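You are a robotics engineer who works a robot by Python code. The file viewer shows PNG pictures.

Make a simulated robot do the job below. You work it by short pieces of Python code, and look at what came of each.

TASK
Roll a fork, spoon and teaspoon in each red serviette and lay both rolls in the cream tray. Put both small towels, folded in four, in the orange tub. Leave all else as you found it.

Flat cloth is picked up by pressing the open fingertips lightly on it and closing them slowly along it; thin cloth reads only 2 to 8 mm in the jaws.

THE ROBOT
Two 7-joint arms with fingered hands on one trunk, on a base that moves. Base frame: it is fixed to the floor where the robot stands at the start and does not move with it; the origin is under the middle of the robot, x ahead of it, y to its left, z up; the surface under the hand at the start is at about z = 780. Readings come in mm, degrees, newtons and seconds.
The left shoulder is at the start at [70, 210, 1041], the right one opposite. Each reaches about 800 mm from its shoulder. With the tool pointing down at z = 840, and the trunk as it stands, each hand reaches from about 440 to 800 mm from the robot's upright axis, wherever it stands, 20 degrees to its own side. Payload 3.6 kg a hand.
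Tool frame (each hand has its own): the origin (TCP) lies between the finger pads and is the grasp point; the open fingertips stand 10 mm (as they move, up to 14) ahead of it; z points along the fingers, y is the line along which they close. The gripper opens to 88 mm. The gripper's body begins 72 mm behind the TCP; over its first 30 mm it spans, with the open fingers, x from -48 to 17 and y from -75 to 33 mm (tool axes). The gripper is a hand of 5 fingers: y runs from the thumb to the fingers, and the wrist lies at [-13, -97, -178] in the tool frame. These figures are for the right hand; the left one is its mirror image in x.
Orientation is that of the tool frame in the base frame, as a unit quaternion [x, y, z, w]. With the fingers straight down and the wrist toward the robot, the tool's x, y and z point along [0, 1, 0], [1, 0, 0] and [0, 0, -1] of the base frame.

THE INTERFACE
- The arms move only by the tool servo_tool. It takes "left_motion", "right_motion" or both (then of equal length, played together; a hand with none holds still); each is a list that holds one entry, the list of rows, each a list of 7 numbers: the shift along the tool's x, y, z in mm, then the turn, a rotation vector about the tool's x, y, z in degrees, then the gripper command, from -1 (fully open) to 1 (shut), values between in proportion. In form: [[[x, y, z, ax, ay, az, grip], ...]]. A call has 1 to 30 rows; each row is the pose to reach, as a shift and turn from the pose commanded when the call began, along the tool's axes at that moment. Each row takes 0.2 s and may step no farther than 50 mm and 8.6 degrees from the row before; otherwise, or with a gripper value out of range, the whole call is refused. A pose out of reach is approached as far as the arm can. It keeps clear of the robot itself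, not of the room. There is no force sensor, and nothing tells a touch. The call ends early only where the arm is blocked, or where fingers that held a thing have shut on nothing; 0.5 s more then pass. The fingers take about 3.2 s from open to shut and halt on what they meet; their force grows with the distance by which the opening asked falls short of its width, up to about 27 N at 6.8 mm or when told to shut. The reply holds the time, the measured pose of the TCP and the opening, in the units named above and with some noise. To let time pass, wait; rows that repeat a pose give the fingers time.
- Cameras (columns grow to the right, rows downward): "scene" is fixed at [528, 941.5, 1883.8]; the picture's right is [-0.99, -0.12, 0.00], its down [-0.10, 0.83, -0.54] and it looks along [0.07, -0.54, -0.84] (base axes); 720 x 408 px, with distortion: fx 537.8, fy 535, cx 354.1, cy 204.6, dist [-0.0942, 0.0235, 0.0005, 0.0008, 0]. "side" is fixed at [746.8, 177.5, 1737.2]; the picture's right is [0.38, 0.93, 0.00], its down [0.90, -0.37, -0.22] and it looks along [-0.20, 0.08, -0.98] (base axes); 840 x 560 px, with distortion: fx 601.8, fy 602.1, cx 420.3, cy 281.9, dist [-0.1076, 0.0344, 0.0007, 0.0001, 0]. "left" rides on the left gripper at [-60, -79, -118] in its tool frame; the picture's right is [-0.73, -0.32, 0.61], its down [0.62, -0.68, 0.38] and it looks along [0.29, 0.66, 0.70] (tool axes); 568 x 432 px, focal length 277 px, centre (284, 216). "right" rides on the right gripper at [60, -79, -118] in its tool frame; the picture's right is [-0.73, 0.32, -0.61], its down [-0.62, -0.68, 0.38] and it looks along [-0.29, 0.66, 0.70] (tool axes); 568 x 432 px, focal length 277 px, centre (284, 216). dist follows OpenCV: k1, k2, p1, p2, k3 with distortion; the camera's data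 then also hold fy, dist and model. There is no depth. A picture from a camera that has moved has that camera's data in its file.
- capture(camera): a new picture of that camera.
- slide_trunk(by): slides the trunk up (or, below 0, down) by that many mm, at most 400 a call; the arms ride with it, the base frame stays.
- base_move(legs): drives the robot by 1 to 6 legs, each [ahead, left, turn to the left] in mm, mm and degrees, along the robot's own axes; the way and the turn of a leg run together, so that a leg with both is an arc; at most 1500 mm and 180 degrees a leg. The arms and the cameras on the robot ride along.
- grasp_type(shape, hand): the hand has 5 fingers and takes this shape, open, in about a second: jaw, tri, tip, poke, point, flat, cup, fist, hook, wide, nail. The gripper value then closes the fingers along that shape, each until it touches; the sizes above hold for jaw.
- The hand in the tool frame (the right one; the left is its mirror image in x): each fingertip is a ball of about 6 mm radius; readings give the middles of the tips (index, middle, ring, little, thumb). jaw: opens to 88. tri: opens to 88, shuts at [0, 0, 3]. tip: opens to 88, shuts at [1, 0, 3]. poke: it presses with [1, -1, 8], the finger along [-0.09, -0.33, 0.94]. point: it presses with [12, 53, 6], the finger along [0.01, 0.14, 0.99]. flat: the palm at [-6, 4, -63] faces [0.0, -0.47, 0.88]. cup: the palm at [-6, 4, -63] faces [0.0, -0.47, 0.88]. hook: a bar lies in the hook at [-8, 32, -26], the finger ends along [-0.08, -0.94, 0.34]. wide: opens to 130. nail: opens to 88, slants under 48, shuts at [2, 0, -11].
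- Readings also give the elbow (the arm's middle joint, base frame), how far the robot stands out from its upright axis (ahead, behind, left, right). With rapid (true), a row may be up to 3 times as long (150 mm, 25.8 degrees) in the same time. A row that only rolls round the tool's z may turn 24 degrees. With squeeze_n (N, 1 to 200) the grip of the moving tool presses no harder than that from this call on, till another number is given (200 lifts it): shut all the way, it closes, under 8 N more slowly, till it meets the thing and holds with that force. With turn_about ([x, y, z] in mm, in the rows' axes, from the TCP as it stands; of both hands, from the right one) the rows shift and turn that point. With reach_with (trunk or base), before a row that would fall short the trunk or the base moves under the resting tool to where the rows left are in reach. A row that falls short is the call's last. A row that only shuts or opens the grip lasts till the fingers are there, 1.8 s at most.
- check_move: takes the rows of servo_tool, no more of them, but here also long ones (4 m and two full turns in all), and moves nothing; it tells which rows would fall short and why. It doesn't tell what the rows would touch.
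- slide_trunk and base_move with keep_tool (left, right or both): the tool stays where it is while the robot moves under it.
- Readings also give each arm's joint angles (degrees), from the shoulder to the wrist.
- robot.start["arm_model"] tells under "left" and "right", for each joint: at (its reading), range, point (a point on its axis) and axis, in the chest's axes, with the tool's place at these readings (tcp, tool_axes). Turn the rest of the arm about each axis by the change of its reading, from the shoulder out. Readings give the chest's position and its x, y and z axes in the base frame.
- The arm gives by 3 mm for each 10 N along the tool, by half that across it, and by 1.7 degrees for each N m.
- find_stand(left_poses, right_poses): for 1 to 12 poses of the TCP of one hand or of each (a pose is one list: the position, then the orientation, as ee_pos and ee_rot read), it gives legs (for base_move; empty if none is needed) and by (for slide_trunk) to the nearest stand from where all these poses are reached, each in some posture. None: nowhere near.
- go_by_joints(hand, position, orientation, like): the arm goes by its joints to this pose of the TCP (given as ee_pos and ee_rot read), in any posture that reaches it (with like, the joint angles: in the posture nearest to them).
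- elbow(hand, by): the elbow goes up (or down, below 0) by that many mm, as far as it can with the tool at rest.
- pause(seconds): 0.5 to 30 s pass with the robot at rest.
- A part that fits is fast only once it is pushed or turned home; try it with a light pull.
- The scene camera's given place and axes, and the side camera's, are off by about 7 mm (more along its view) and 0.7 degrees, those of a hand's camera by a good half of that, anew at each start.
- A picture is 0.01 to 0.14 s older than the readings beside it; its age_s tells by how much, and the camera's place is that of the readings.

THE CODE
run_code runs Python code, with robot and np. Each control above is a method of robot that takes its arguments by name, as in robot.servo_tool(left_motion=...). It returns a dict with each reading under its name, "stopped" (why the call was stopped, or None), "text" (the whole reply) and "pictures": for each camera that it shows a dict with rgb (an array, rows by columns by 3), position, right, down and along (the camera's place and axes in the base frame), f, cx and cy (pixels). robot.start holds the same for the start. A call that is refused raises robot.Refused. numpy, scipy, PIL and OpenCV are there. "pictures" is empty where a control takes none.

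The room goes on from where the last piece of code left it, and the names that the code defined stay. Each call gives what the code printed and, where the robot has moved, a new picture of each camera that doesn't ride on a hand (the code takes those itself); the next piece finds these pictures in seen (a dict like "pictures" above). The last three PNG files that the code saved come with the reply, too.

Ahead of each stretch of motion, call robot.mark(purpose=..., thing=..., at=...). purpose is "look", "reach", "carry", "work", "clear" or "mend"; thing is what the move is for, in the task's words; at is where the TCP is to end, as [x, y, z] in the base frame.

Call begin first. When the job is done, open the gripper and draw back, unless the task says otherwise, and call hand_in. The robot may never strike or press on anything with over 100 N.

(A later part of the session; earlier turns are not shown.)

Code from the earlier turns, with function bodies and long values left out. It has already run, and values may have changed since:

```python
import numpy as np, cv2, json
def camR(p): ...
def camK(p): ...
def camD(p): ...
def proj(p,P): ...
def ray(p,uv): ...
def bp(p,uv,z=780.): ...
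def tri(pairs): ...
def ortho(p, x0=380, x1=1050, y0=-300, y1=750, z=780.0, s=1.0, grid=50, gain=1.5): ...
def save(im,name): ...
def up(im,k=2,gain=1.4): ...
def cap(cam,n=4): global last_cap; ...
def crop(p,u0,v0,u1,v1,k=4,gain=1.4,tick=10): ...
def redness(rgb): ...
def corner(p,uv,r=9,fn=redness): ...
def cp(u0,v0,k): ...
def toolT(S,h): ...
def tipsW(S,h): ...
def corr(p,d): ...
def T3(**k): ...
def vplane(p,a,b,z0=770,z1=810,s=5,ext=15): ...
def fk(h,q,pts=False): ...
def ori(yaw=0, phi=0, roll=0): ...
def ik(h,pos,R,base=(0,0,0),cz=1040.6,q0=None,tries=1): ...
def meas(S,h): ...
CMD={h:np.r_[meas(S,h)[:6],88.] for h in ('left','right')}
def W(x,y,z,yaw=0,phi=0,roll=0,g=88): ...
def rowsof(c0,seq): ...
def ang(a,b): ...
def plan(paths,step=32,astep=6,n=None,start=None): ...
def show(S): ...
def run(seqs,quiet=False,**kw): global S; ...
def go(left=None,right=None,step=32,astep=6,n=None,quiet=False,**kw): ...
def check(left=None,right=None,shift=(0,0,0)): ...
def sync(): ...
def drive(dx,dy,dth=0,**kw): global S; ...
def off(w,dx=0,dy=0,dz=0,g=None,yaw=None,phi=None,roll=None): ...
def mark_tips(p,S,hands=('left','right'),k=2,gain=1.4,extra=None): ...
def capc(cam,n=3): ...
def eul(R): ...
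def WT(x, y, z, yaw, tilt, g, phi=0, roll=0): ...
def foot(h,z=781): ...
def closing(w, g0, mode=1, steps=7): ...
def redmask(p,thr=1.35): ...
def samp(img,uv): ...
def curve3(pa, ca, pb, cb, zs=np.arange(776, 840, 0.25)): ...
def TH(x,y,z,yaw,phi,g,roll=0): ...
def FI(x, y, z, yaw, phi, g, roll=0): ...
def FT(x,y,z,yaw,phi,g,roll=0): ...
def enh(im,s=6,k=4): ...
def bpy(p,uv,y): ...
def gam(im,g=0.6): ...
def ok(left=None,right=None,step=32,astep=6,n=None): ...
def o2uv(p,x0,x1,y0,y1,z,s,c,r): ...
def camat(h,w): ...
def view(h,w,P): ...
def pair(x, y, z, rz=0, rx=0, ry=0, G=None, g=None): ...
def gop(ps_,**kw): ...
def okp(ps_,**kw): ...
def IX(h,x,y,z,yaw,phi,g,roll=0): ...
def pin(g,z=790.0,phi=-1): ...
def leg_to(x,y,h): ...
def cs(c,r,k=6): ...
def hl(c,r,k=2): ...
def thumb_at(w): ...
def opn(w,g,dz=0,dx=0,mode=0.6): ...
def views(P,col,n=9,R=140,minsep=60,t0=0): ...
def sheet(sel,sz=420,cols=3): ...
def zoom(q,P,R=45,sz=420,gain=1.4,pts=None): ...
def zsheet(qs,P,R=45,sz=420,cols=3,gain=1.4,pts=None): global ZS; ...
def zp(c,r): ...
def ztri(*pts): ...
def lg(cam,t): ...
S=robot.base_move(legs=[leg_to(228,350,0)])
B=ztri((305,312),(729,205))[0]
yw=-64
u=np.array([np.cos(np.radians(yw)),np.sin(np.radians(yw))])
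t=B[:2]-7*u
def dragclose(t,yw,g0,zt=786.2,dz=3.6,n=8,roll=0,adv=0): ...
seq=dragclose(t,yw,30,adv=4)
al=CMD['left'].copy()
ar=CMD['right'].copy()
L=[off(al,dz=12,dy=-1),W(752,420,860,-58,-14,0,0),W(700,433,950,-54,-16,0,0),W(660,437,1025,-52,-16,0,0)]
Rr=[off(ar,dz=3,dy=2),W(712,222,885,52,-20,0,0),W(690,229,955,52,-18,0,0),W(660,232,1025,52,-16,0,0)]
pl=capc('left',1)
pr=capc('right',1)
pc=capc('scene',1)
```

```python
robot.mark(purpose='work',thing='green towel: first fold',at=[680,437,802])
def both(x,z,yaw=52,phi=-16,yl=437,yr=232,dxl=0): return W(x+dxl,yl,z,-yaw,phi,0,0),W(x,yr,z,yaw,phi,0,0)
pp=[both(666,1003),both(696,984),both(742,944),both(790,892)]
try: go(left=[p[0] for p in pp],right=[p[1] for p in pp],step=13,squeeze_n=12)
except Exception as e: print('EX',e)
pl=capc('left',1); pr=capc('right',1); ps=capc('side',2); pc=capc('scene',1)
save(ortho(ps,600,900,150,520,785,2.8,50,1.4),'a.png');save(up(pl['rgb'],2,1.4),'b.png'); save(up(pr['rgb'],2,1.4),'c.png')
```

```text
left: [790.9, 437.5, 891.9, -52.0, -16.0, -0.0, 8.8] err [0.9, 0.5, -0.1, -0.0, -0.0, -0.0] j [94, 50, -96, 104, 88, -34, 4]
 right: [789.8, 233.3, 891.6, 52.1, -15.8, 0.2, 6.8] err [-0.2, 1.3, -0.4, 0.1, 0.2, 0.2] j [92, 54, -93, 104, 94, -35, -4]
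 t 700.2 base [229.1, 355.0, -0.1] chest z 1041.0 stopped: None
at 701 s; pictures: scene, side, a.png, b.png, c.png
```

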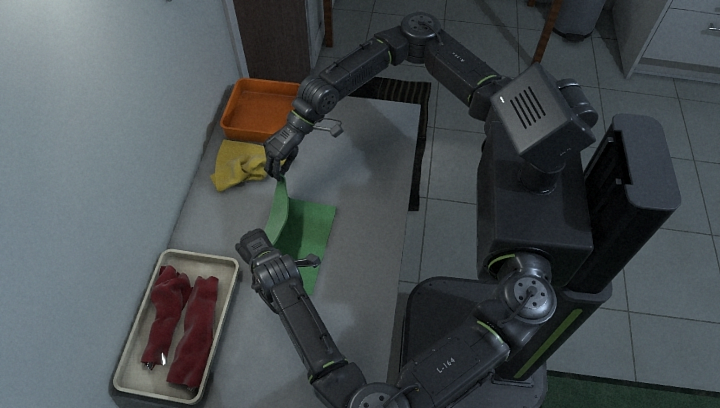

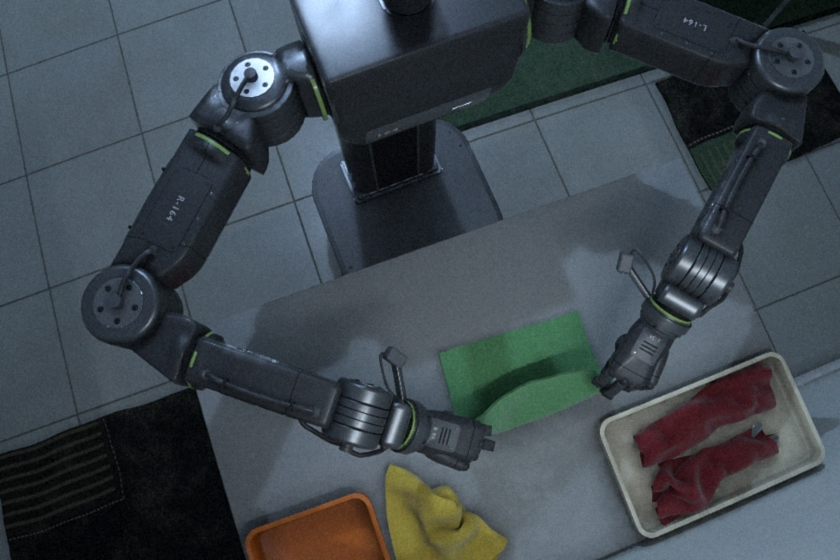

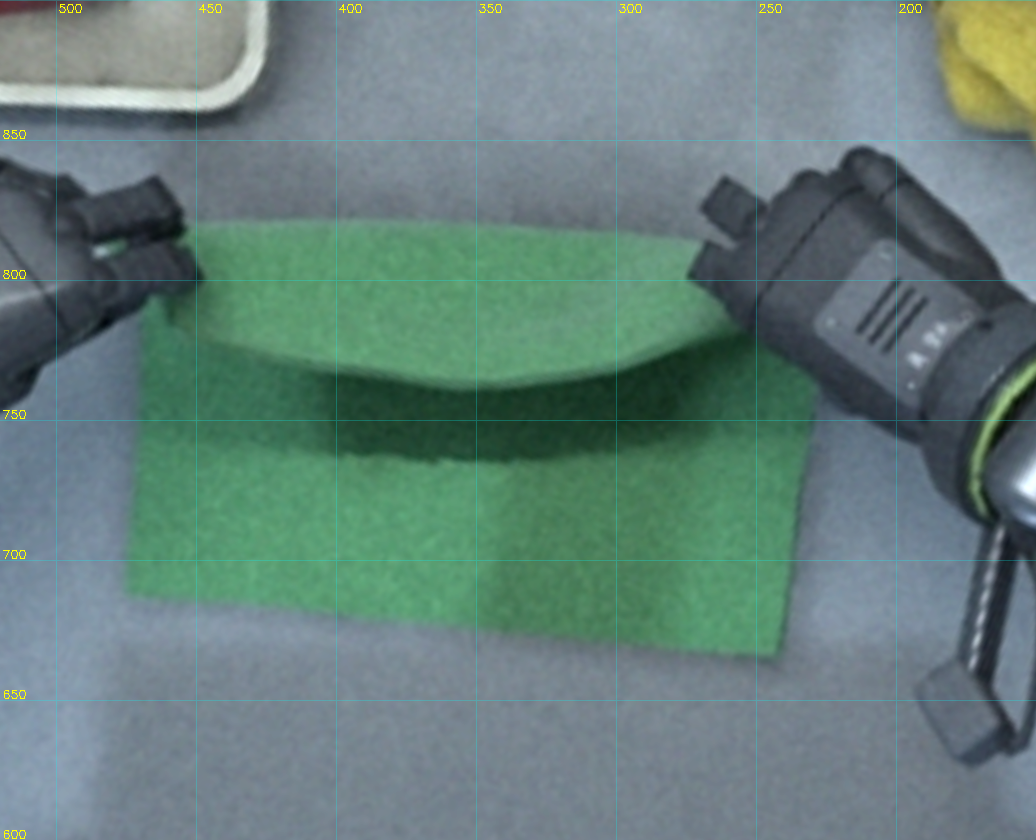

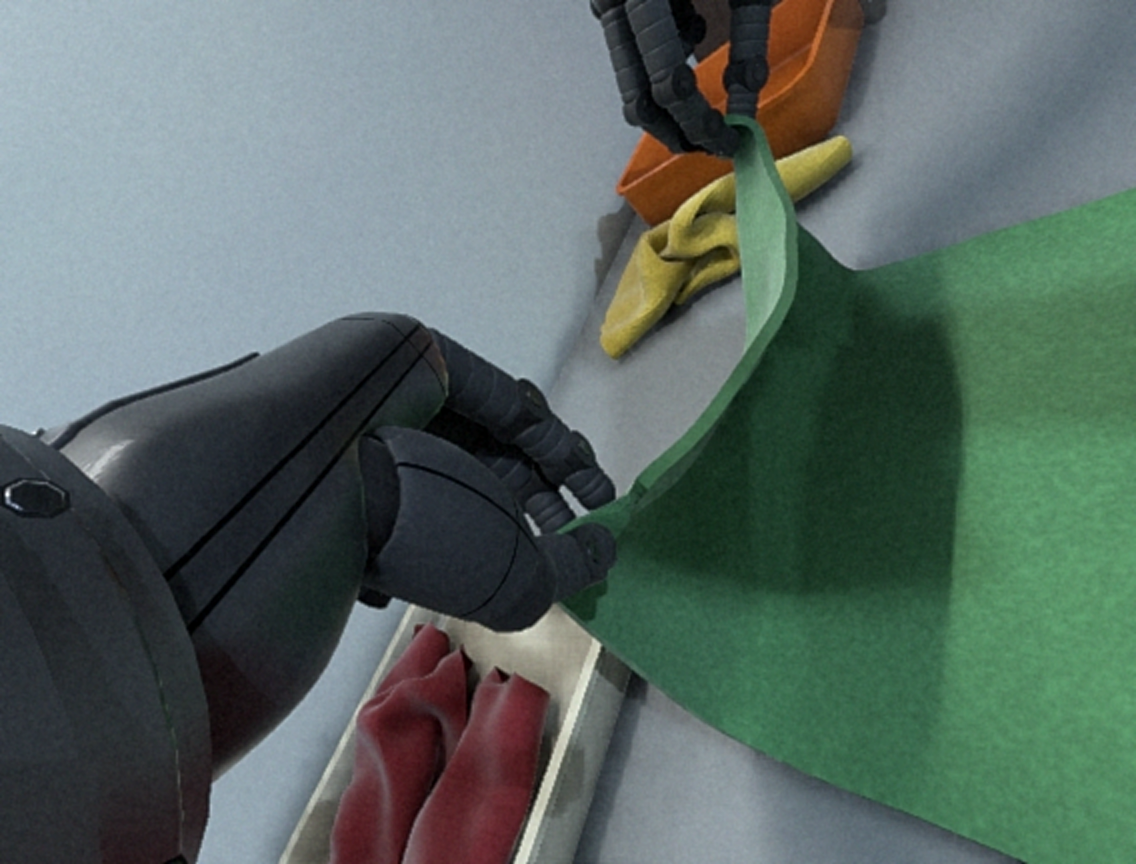

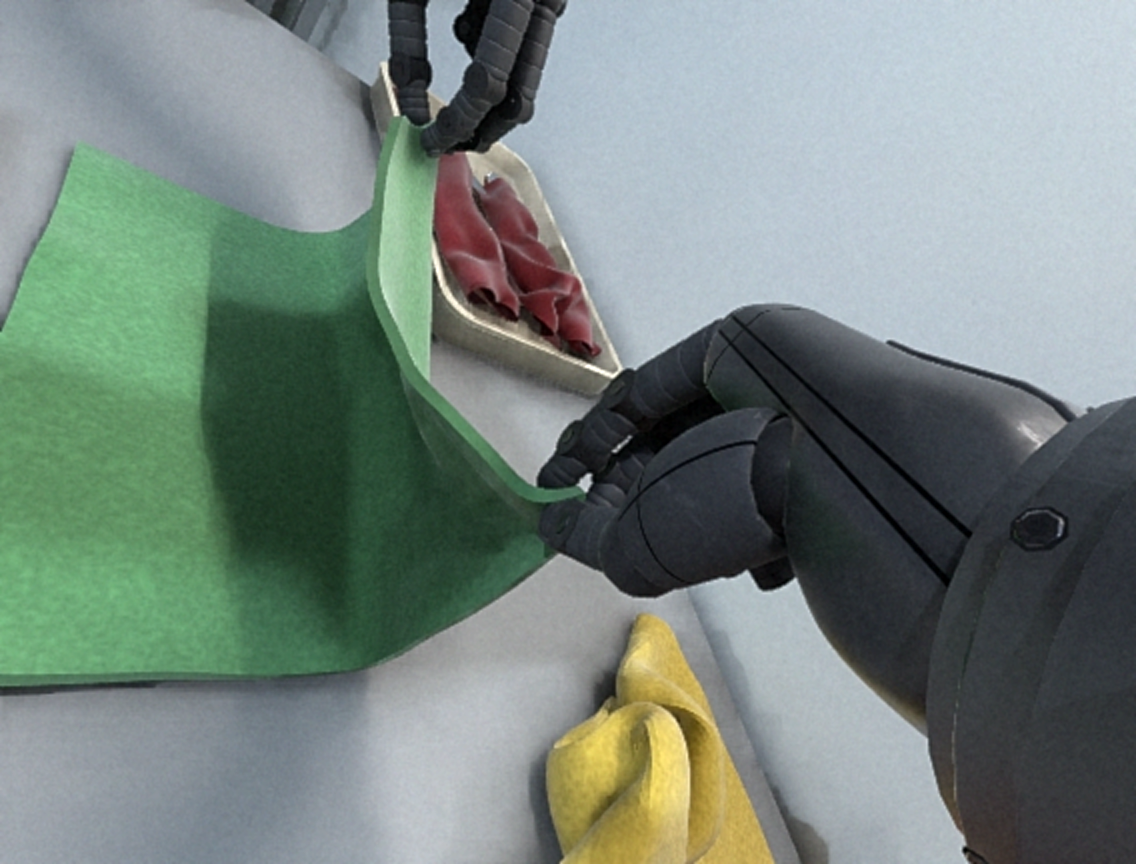

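```python
def arcpt(xm,z,f): return W(xm+12.5*f,437+19*f,z,-52-4*f,-16,0,0),W(xm-12.5*f,232+20*f,z,52-6*f,-16,0,0)
pp=[arcpt(757,882,.45),arcpt(723,857,.8),arcpt(699,826,1),arcpt(690.5,803,1)]
try: go(left=[p[0] for p in pp],right=[p[1] for p in pp],step=11,squeeze_n=12)
except Exception as e: print('EX',e)
pl=capc('left',1); pr=capc('right',1); ps=capc('side',2); pc=capc('scene',1)
save(ortho(ps,600,900,150,520,788,2.8,50,1.4),'a.png');save(up(pl['rgb'],2,1.4),'b.png'); save(up(pr['rgb'],2,1.4),'c.png')
```

```text
left: [703.6, 456.7, 802.7, -55.9, -16.1, 0.1, 8.7] err [0.6, 0.7, -0.3, 0.1, -0.1, 0.1] j [84, 61, -101, 120, 69, -25, 12]
 right: [677.5, 253.3, 803.6, 46.2, -15.9, 0.1, 6.8] err [-0.5, 1.3, 0.6, 0.2, 0.1, 0.1] j [78, 62, -96, 130, 41, -35, 43]
 t 705.7 base [229.1, 355.0, -0.1] chest z 1040.8 stopped: None
at 707 s; pictures: scene, side, a.png, b.png, c.png
```

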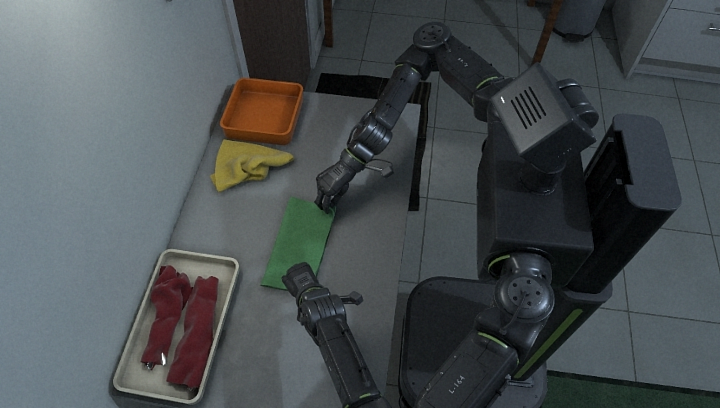

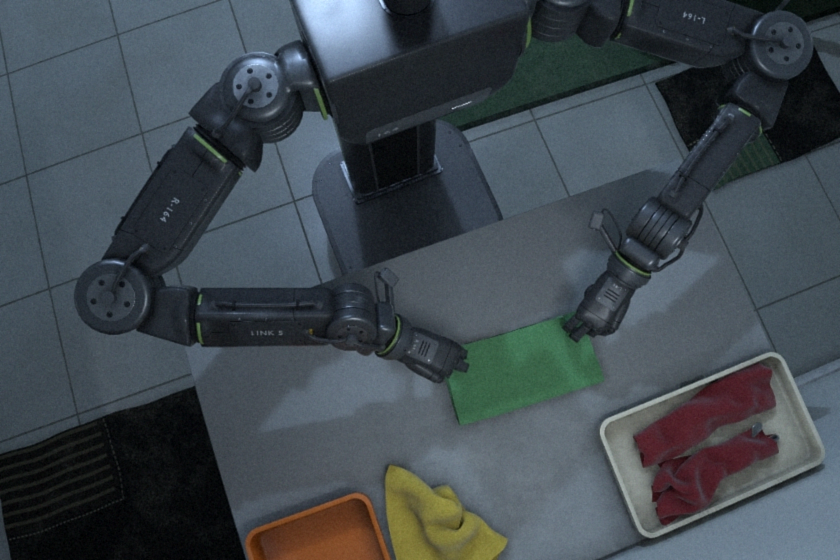

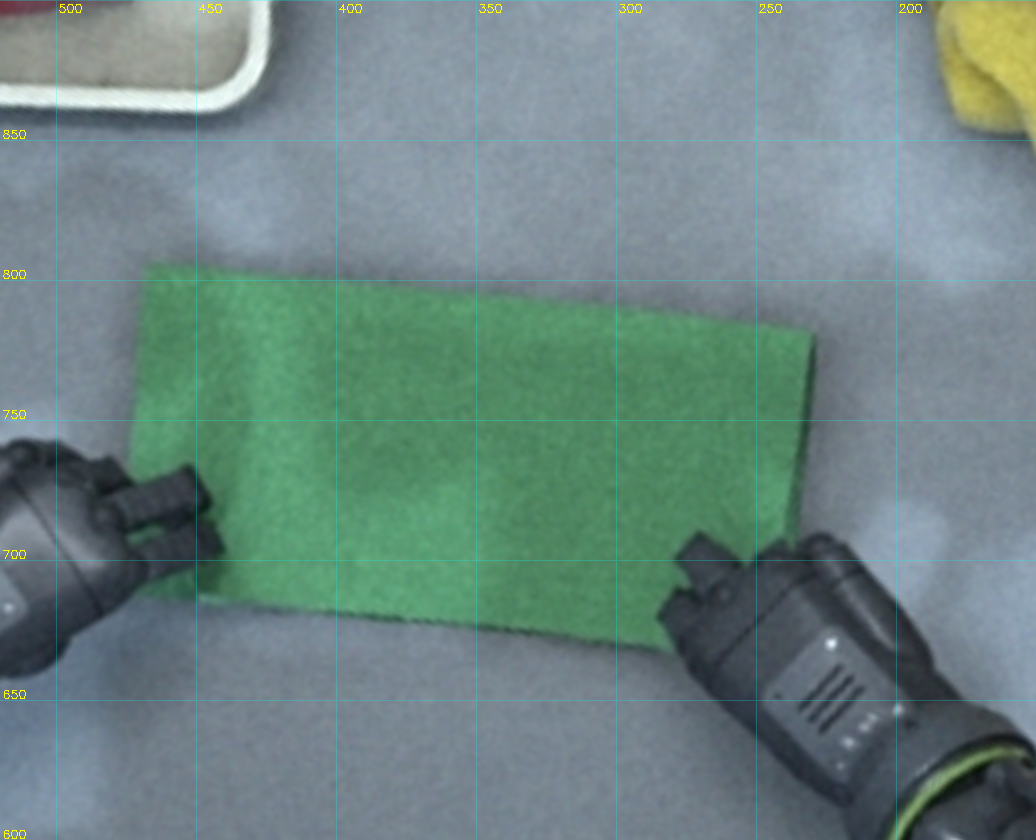

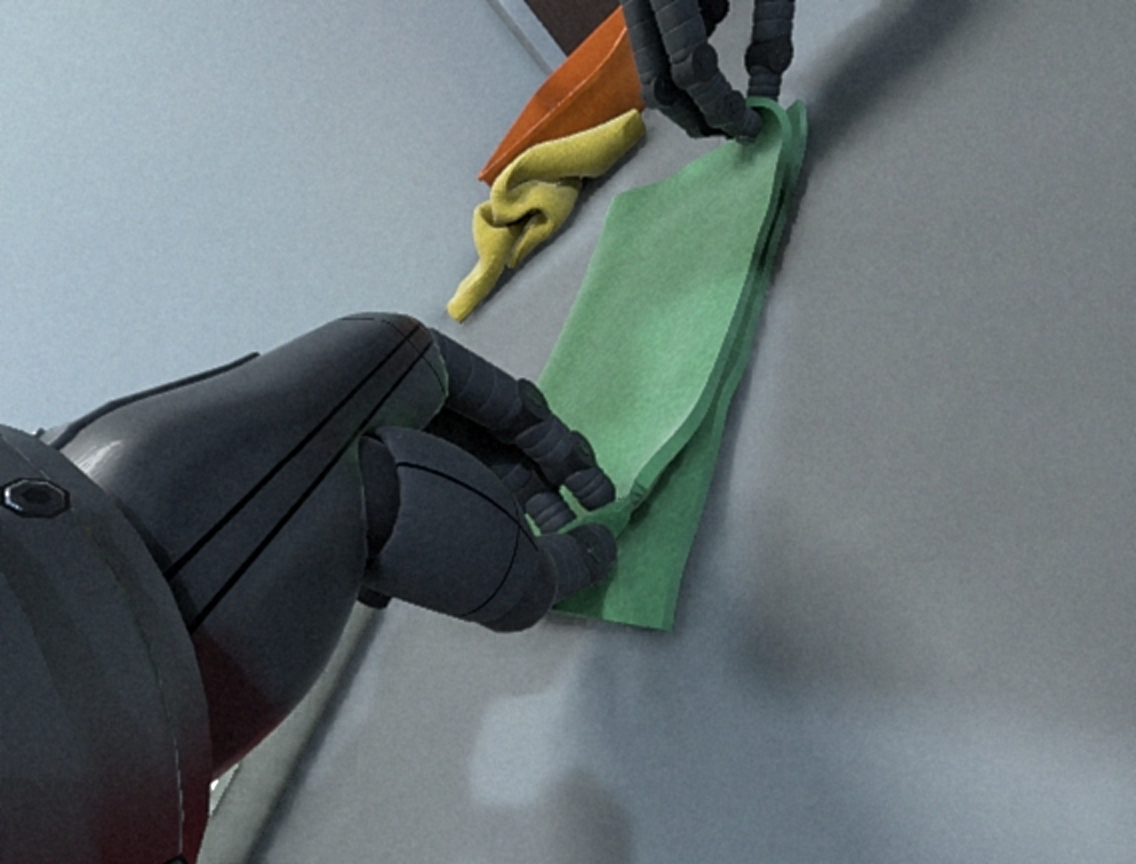

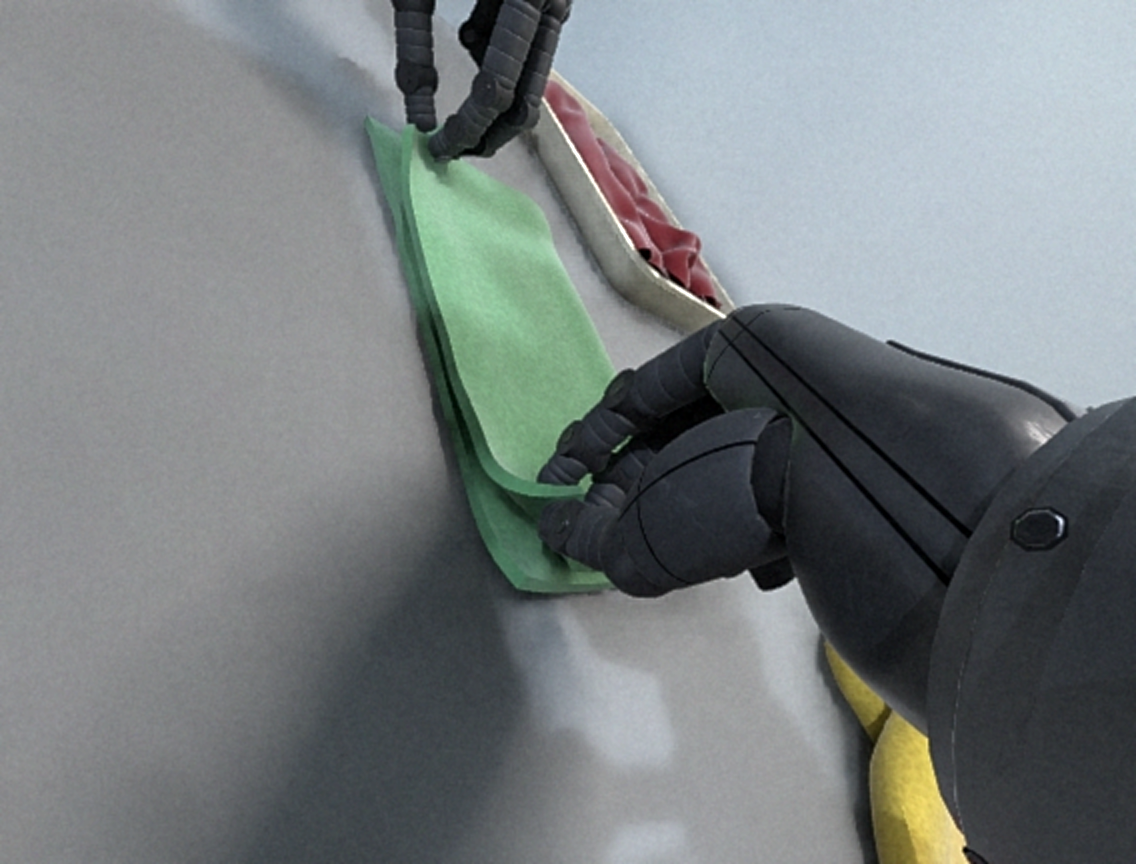

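```python
robot.mark(purpose='clear',thing='green towel corners',at=[715,245,830])
wl=CMD['left'].copy(); wr=CMD['right'].copy()
L=[opn(wl,14,0,0,1),opn(wl,22,0,0,1),opn(wl,32,1,0,1),opn(wl,40,4,0,1),opn(wl,44,14,0,1),opn(wl,44,30,0,1)]
Rr=[opn(wr,12,0,0,1),opn(wr,20,0,0,1),opn(wr,30,1,0,1),opn(wr,38,4,0,1),opn(wr,44,14,0,1),opn(wr,44,30,0,1)]
run({'left':np.array(L),'right':np.array(Rr)},quiet=True)
go(left=[W(690,520,870,-60,-10,0,40)],right=[TH(722,226,822,84,-9,44)],step=16)
pl=capc('left',2); pr=capc('right',2); ps=capc('side',2)
save(ortho(ps,600,900,150,520,788,2.8,50,1.4),'a.png');save(up(pl['rgb'],2,1.4),'b.png'); save(up(pr['rgb'],2,1.4),'c.png')
```

```text
left: [690.3, 520.7, 870.2, -60.0, -10.0, 0.1, 40.1] err [0.3, 0.7, 0.2, 0.0, 0.0, 0.1] j [93, 70, -96, 121, 100, -41, -15]
 right: [724.5, 254.6, 829.1, 83.9, -8.9, 0.2, 43.5] err [-0.4, 1.2, 0.2, -0.1, 0.1, 0.2] j [86, 50, -94, 100, 119, -48, -48]
 t 711.0 base [229.1, 355.0, -0.1] chest z 1040.7 stopped: None
at 711 s; pictures: scene, side, a.png, b.png, c.png
```

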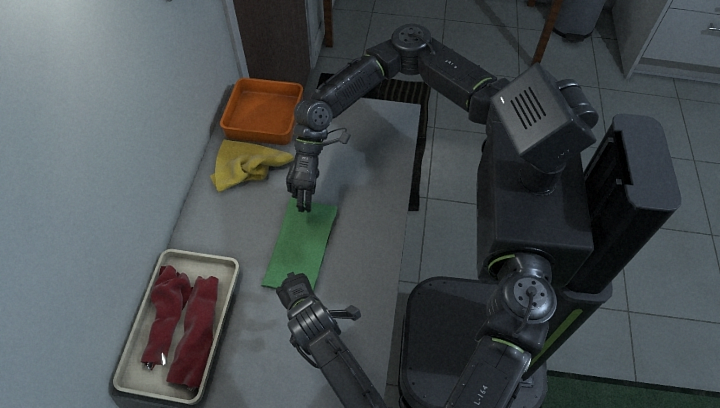

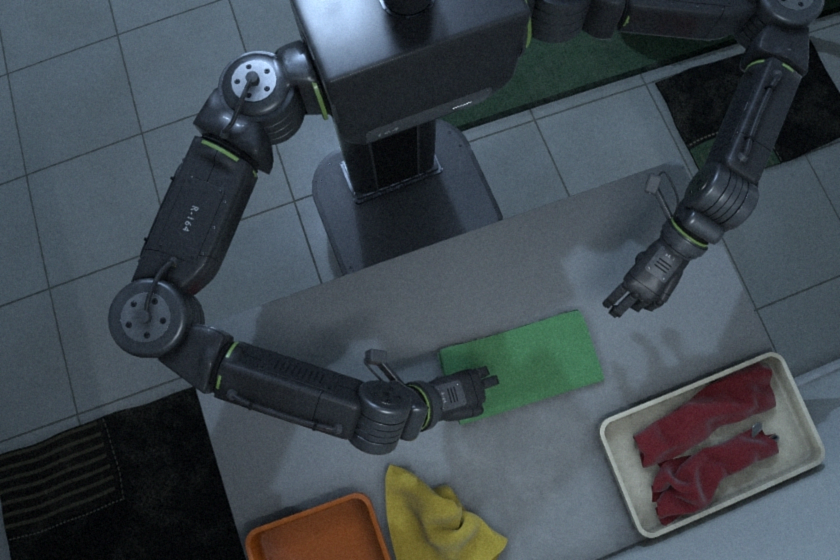

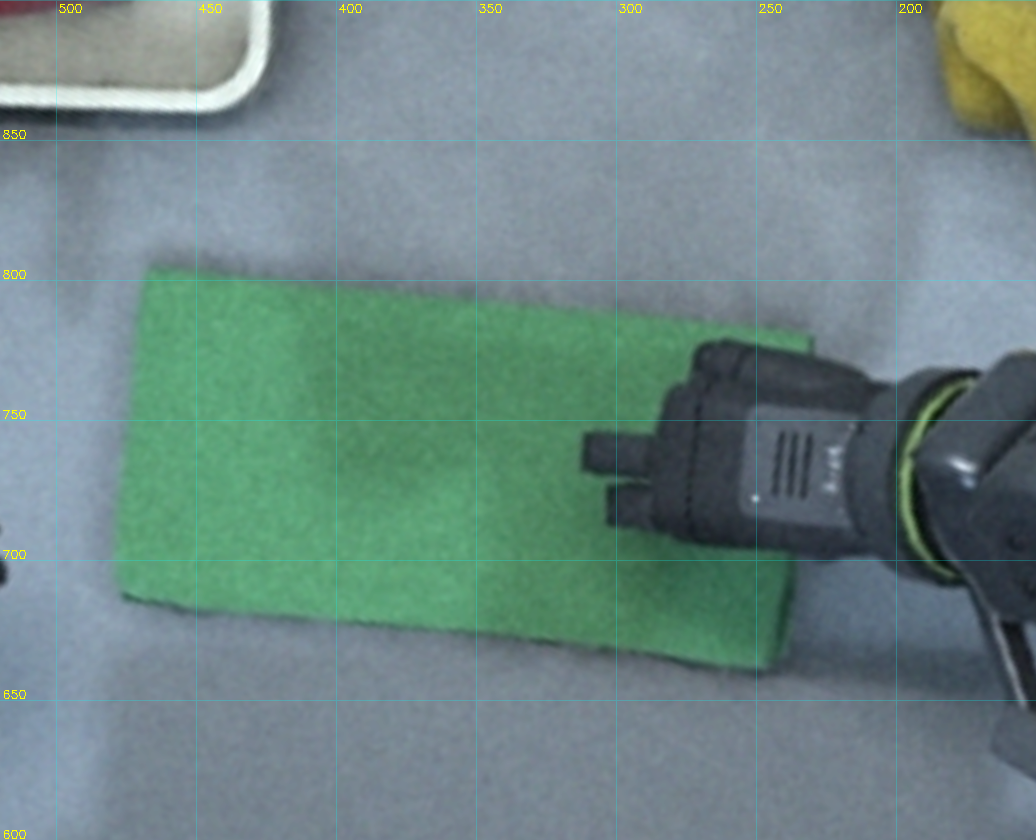

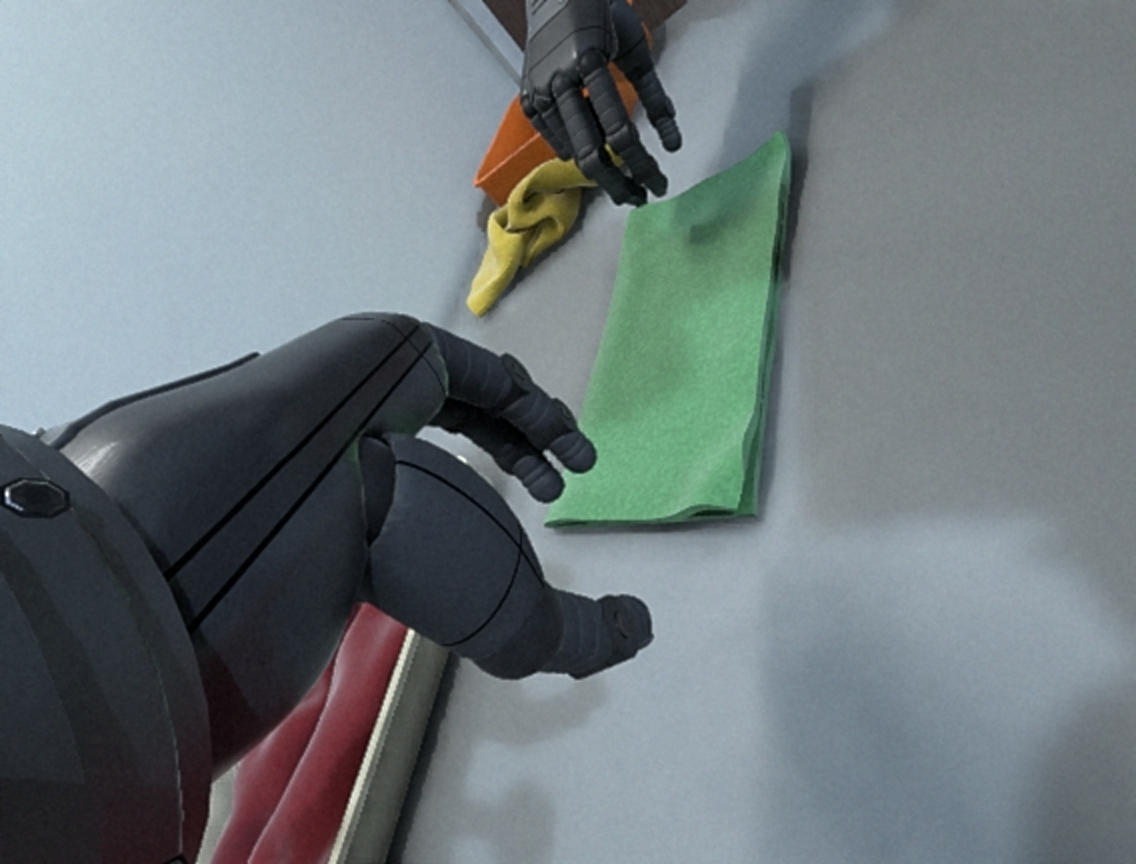

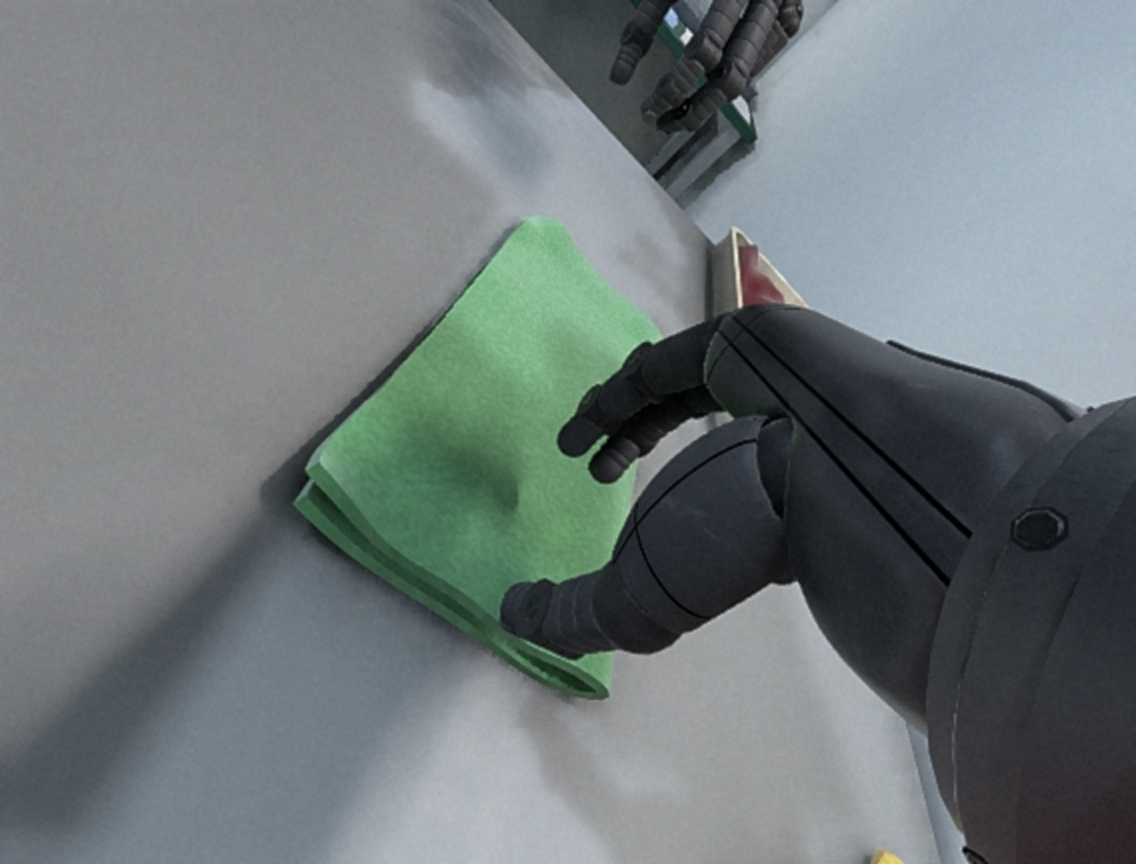

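```python
robot.mark(purpose='reach',thing='end of the halved green towel',at=[722,238,792])
print(bp(pr,hl(430,610),781), bp(pr,hl(445,585),790), tri([(pr,hl(316,455)),(pl,hl(779,131))])[0])
yw=84.3; t=np.array([721.8,229.0])
go(right=[TH(*t,797,yw,-9,44),TH(*t,786.2,yw,-8.7,44)],step=8)
print(tipsW(S,'right').round(1)[[0,1,4]])
def dragclose2(t,yw,gs,zt=786.2,dz=8.5,maxphi=20,roll=0,adv=0):
    u=np.array([np.cos(np.radians(yw)),np.sin(np.radians(yw))]); n=len(gs)
    return [TH(*(t+u*adv*(k+1)/n),zt,yw,-min(maxphi,np.degrees(np.arcsin(dz/(max(g,14)+12.3)))),g,roll) for k,g in enumerate(gs)]
seq=dragclose2(t,yw,[40,36,32,28,24,20,16,12,8,4,0],adv=4)
seq=[w if w[6]>=14 else np.r_[seq[6][:3]+(seq[7][:3]-seq[6][:3])*0.5,w[3:]] for w in seq]
run({'right':np.array(seq+[seq[-1]]*3+[off(seq[-1],dz=1.5)]*2)},squeeze_n=14)
print(tipsW(S,'right').round(1)[[0,1,4]])
pl=capc('left',2); pr=capc('right',2)
save(zsheet([pl,pr],[722,245,795],R=70,sz=600,cols=2),'a.png')
```

```text
[[714.22446205 236.40740163 781.        ]] [[712.39479368 240.96374468 790.        ]] [660.86190256 248.85363439 802.04737786]
 left: [690.1, 520.7, 870.3, -60.0, -10.0, 0.1, 40.1] err [0.1, 0.7, 0.3, 0.0, 0.0, 0.1] j [93, 70, -96, 121, 100, -41, -15]
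 right: [724.0, 257.7, 795.1, 84.4, -8.9, 0.3, 43.5] err [-0.5, 1.2, 2.1, 0.1, -0.2, 0.3] j [83, 48, -96, 98, 118, -45, -51]
 t 712.4 base [229.1, 355.0, -0.2] chest z 1041.9 stopped: None
[[719.9 286.4 796.5]
 [733.5 285.6 796.1]
 [722.1 230.6 789.1]]
 left: [690.3, 520.6, 870.2, -60.0, -10.0, 0.1, 40.1] err [0.3, 0.6, 0.2, 0.0, 0.0, 0.1] j [93, 70, -96, 120, 100, -41, -15]
 right: [723.1, 244.4, 794.4, 84.4, -18.5, 0.1, 11.2] err [-0.1, 0.9, 0.2, 0.1, 0.3, 0.1] j [74, 53, -88, 97, 128, -44, -65]
 t 716.2 base [229.1, 355.0, -0.1] chest z 1041.8 stopped: None
[[717.1 257.1 795.9]
 [732.2 254.4 795.1]
 [721.5 239.8 792.4]]
at 716 s; pictures: scene, side, a.png
```

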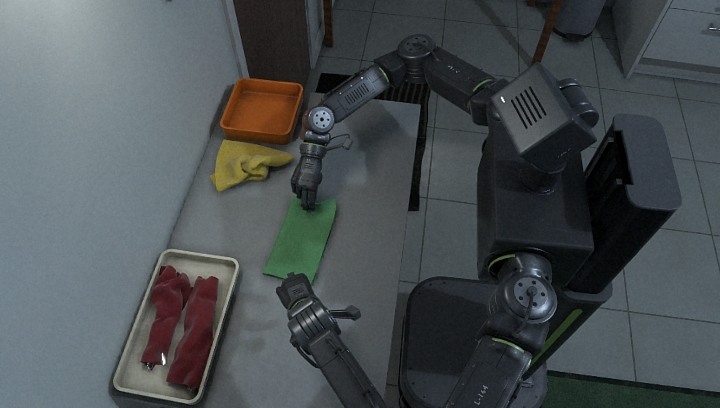

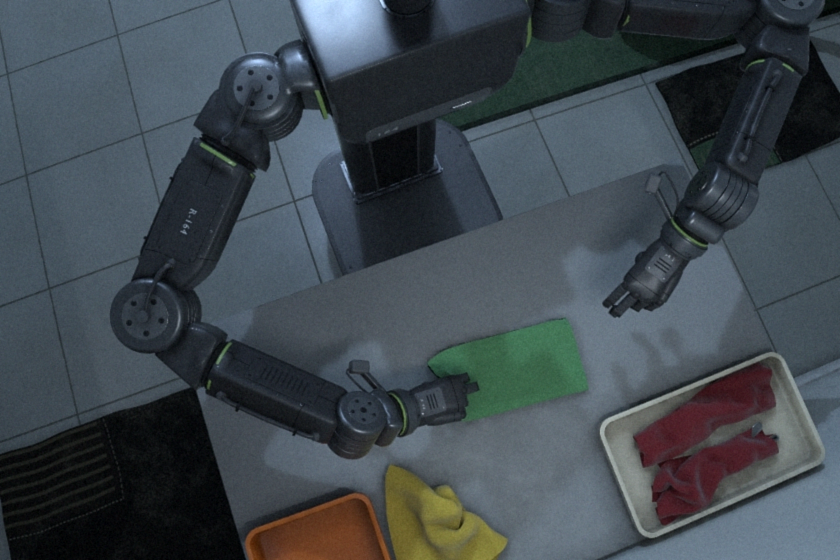

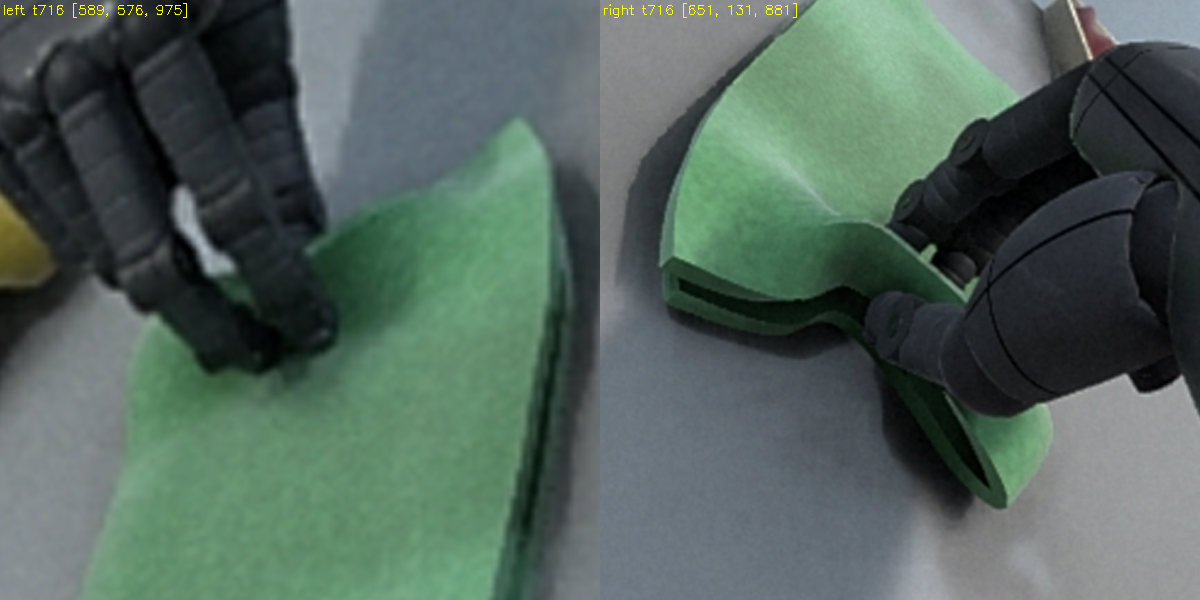

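```python
robot.mark(purpose='work',thing='green towel: second fold',at=[742,425,812])
ar=CMD['right'].copy()
try: go(right=[off(ar,dz=10,dy=1),off(ar,dz=45,dy=14,dx=1.5,phi=-14)],step=7,squeeze_n=14)
except Exception as e: print('EX',e)
pl=capc('left',1); pr=capc('right',1); ps=capc('side',2)
save(ortho(ps,600,900,150,520,788,2.8,50,1.4),'a.png');save(up(pl['rgb'],2,1.4),'b.png'); save(up(pr['rgb'],2,1.4),'c.png')
```

```text
left: [690.3, 520.6, 870.2, -60.0, -10.0, 0.1, 40.1] err [0.3, 0.6, 0.2, 0.0, 0.0, 0.1] j [93, 70, -96, 121, 100, -41, -15]
 right: [724.8, 258.3, 838.6, 84.4, -14.3, 0.2, 10.9] err [0.1, 0.8, -0.6, 0.1, -0.3, 0.2] j [84, 51, -92, 100, 124, -46, -53]
 t 718.3 base [229.1, 355.0, -0.1] chest z 1041.8 stopped: None
at 718 s; pictures: scene, side, a.png, b.png, c.png
```

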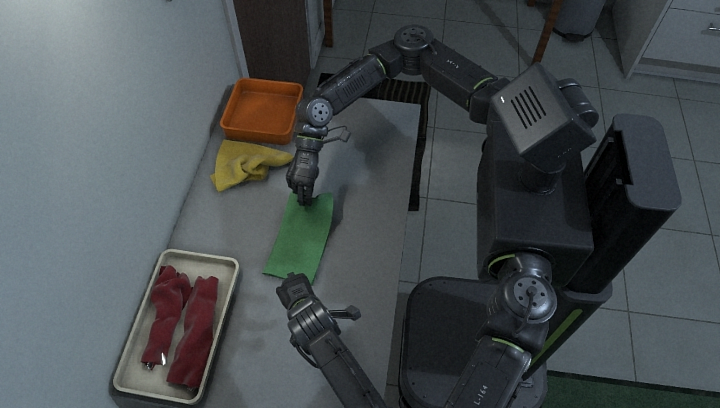

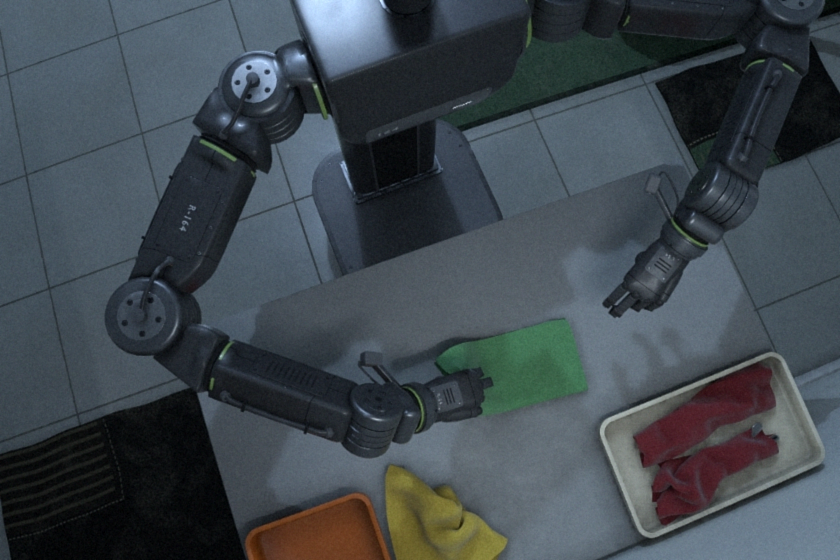

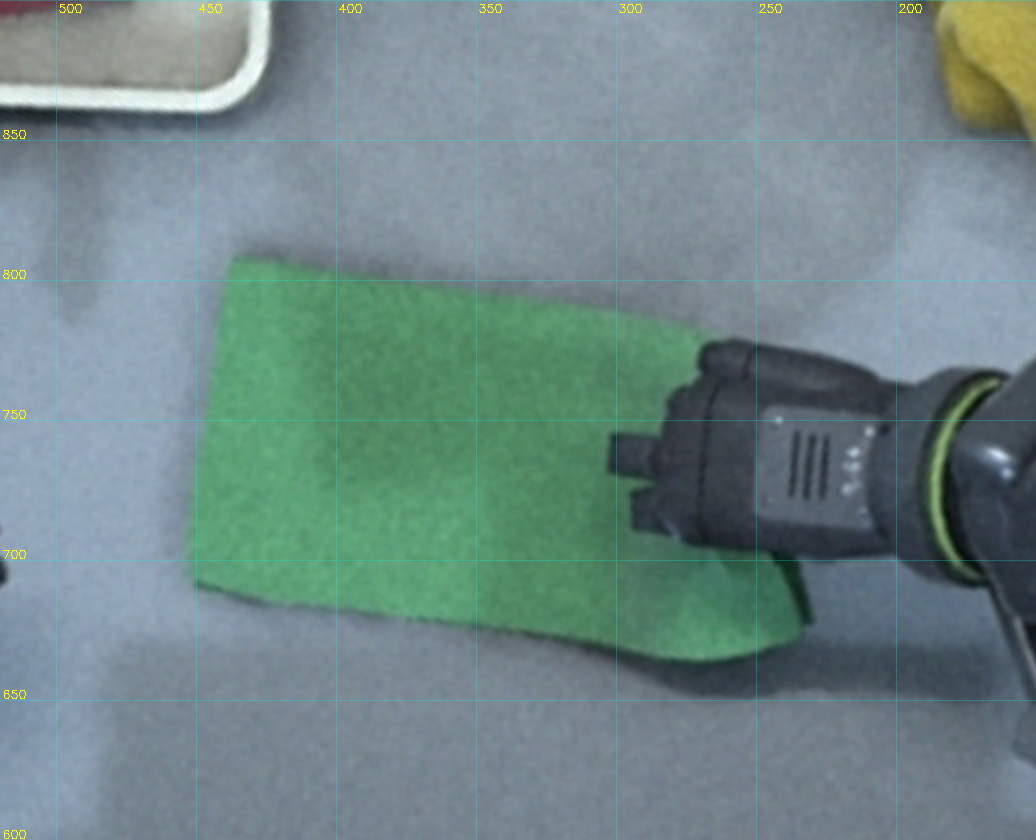

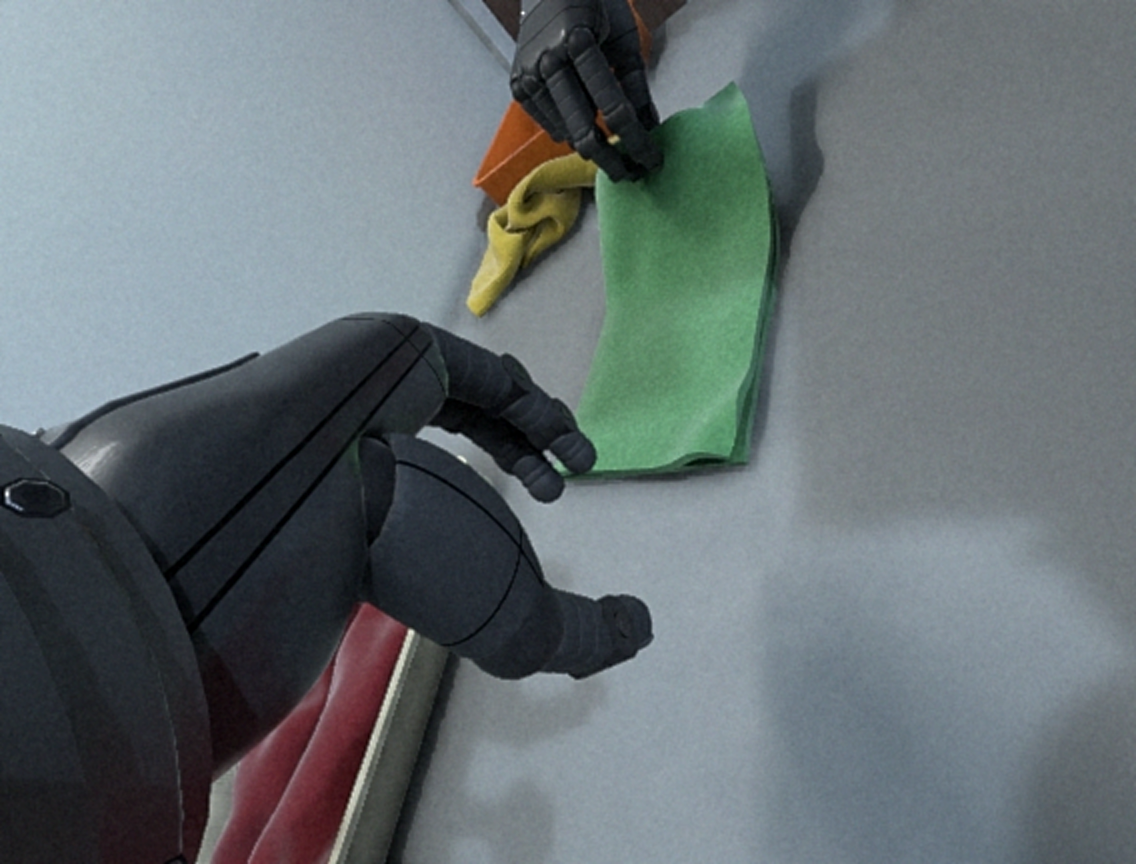

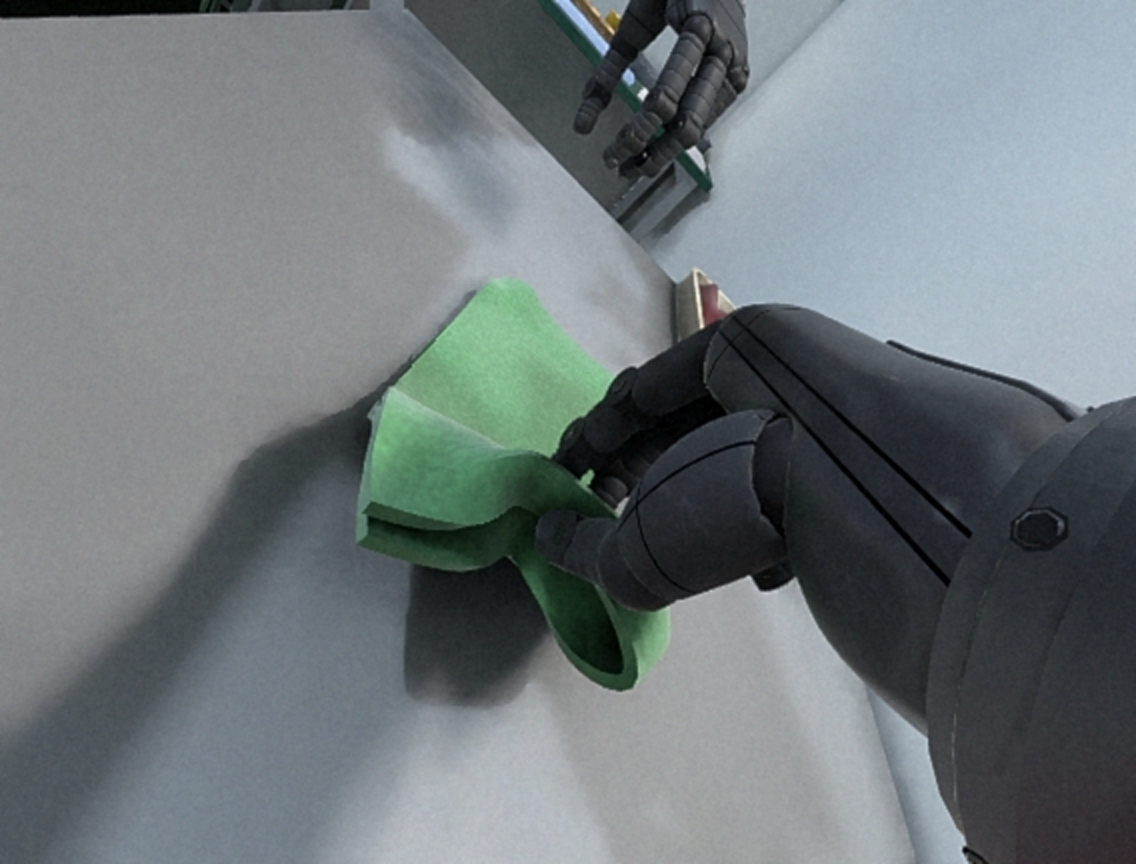

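```python
Rr=[W(729,287,861,83.5,-6,0,0),W(735,331,873,83,4,0,0),W(741,374,862,82.5,14,0,0)]
Rr2=[W(745,403,835,82.5,22,0,0),W(746.5,416,814,82.5,26,0,0)]
print(ok(right=Rr+Rr2,step=12))
try:
    if ok(right=Rr,step=12): go(right=Rr,step=12,squeeze_n=14)
except Exception as e: print('EX',e)
pl=capc('left',1); pr=capc('right',1); ps=capc('side',2)
save(ortho(ps,600,900,150,520,788,2.8,50,1.4),'a.png');save(up(pl['rgb'],2,1.4),'b.png'); save(up(pr['rgb'],2,1.4),'c.png')
```

```text
True
 left: [690.3, 521.0, 870.1, -60.0, -10.0, 0.1, 40.1] err [0.3, 1.0, 0.1, 0.0, 0.0, 0.1] j [95, 70, -98, 121, 101, -40, -15]
 right: [740.2, 375.4, 862.4, 82.5, 13.9, 0.0, 10.4] err [-0.8, 1.4, 0.4, -0.0, -0.1, 0.0] j [101, 18, -103, 84, 110, -60, -21]
 t 721.3 base [229.1, 355.0, -0.2] chest z 1041.2 stopped: None
at 721 s; pictures: scene, side, a.png, b.png, c.png
```

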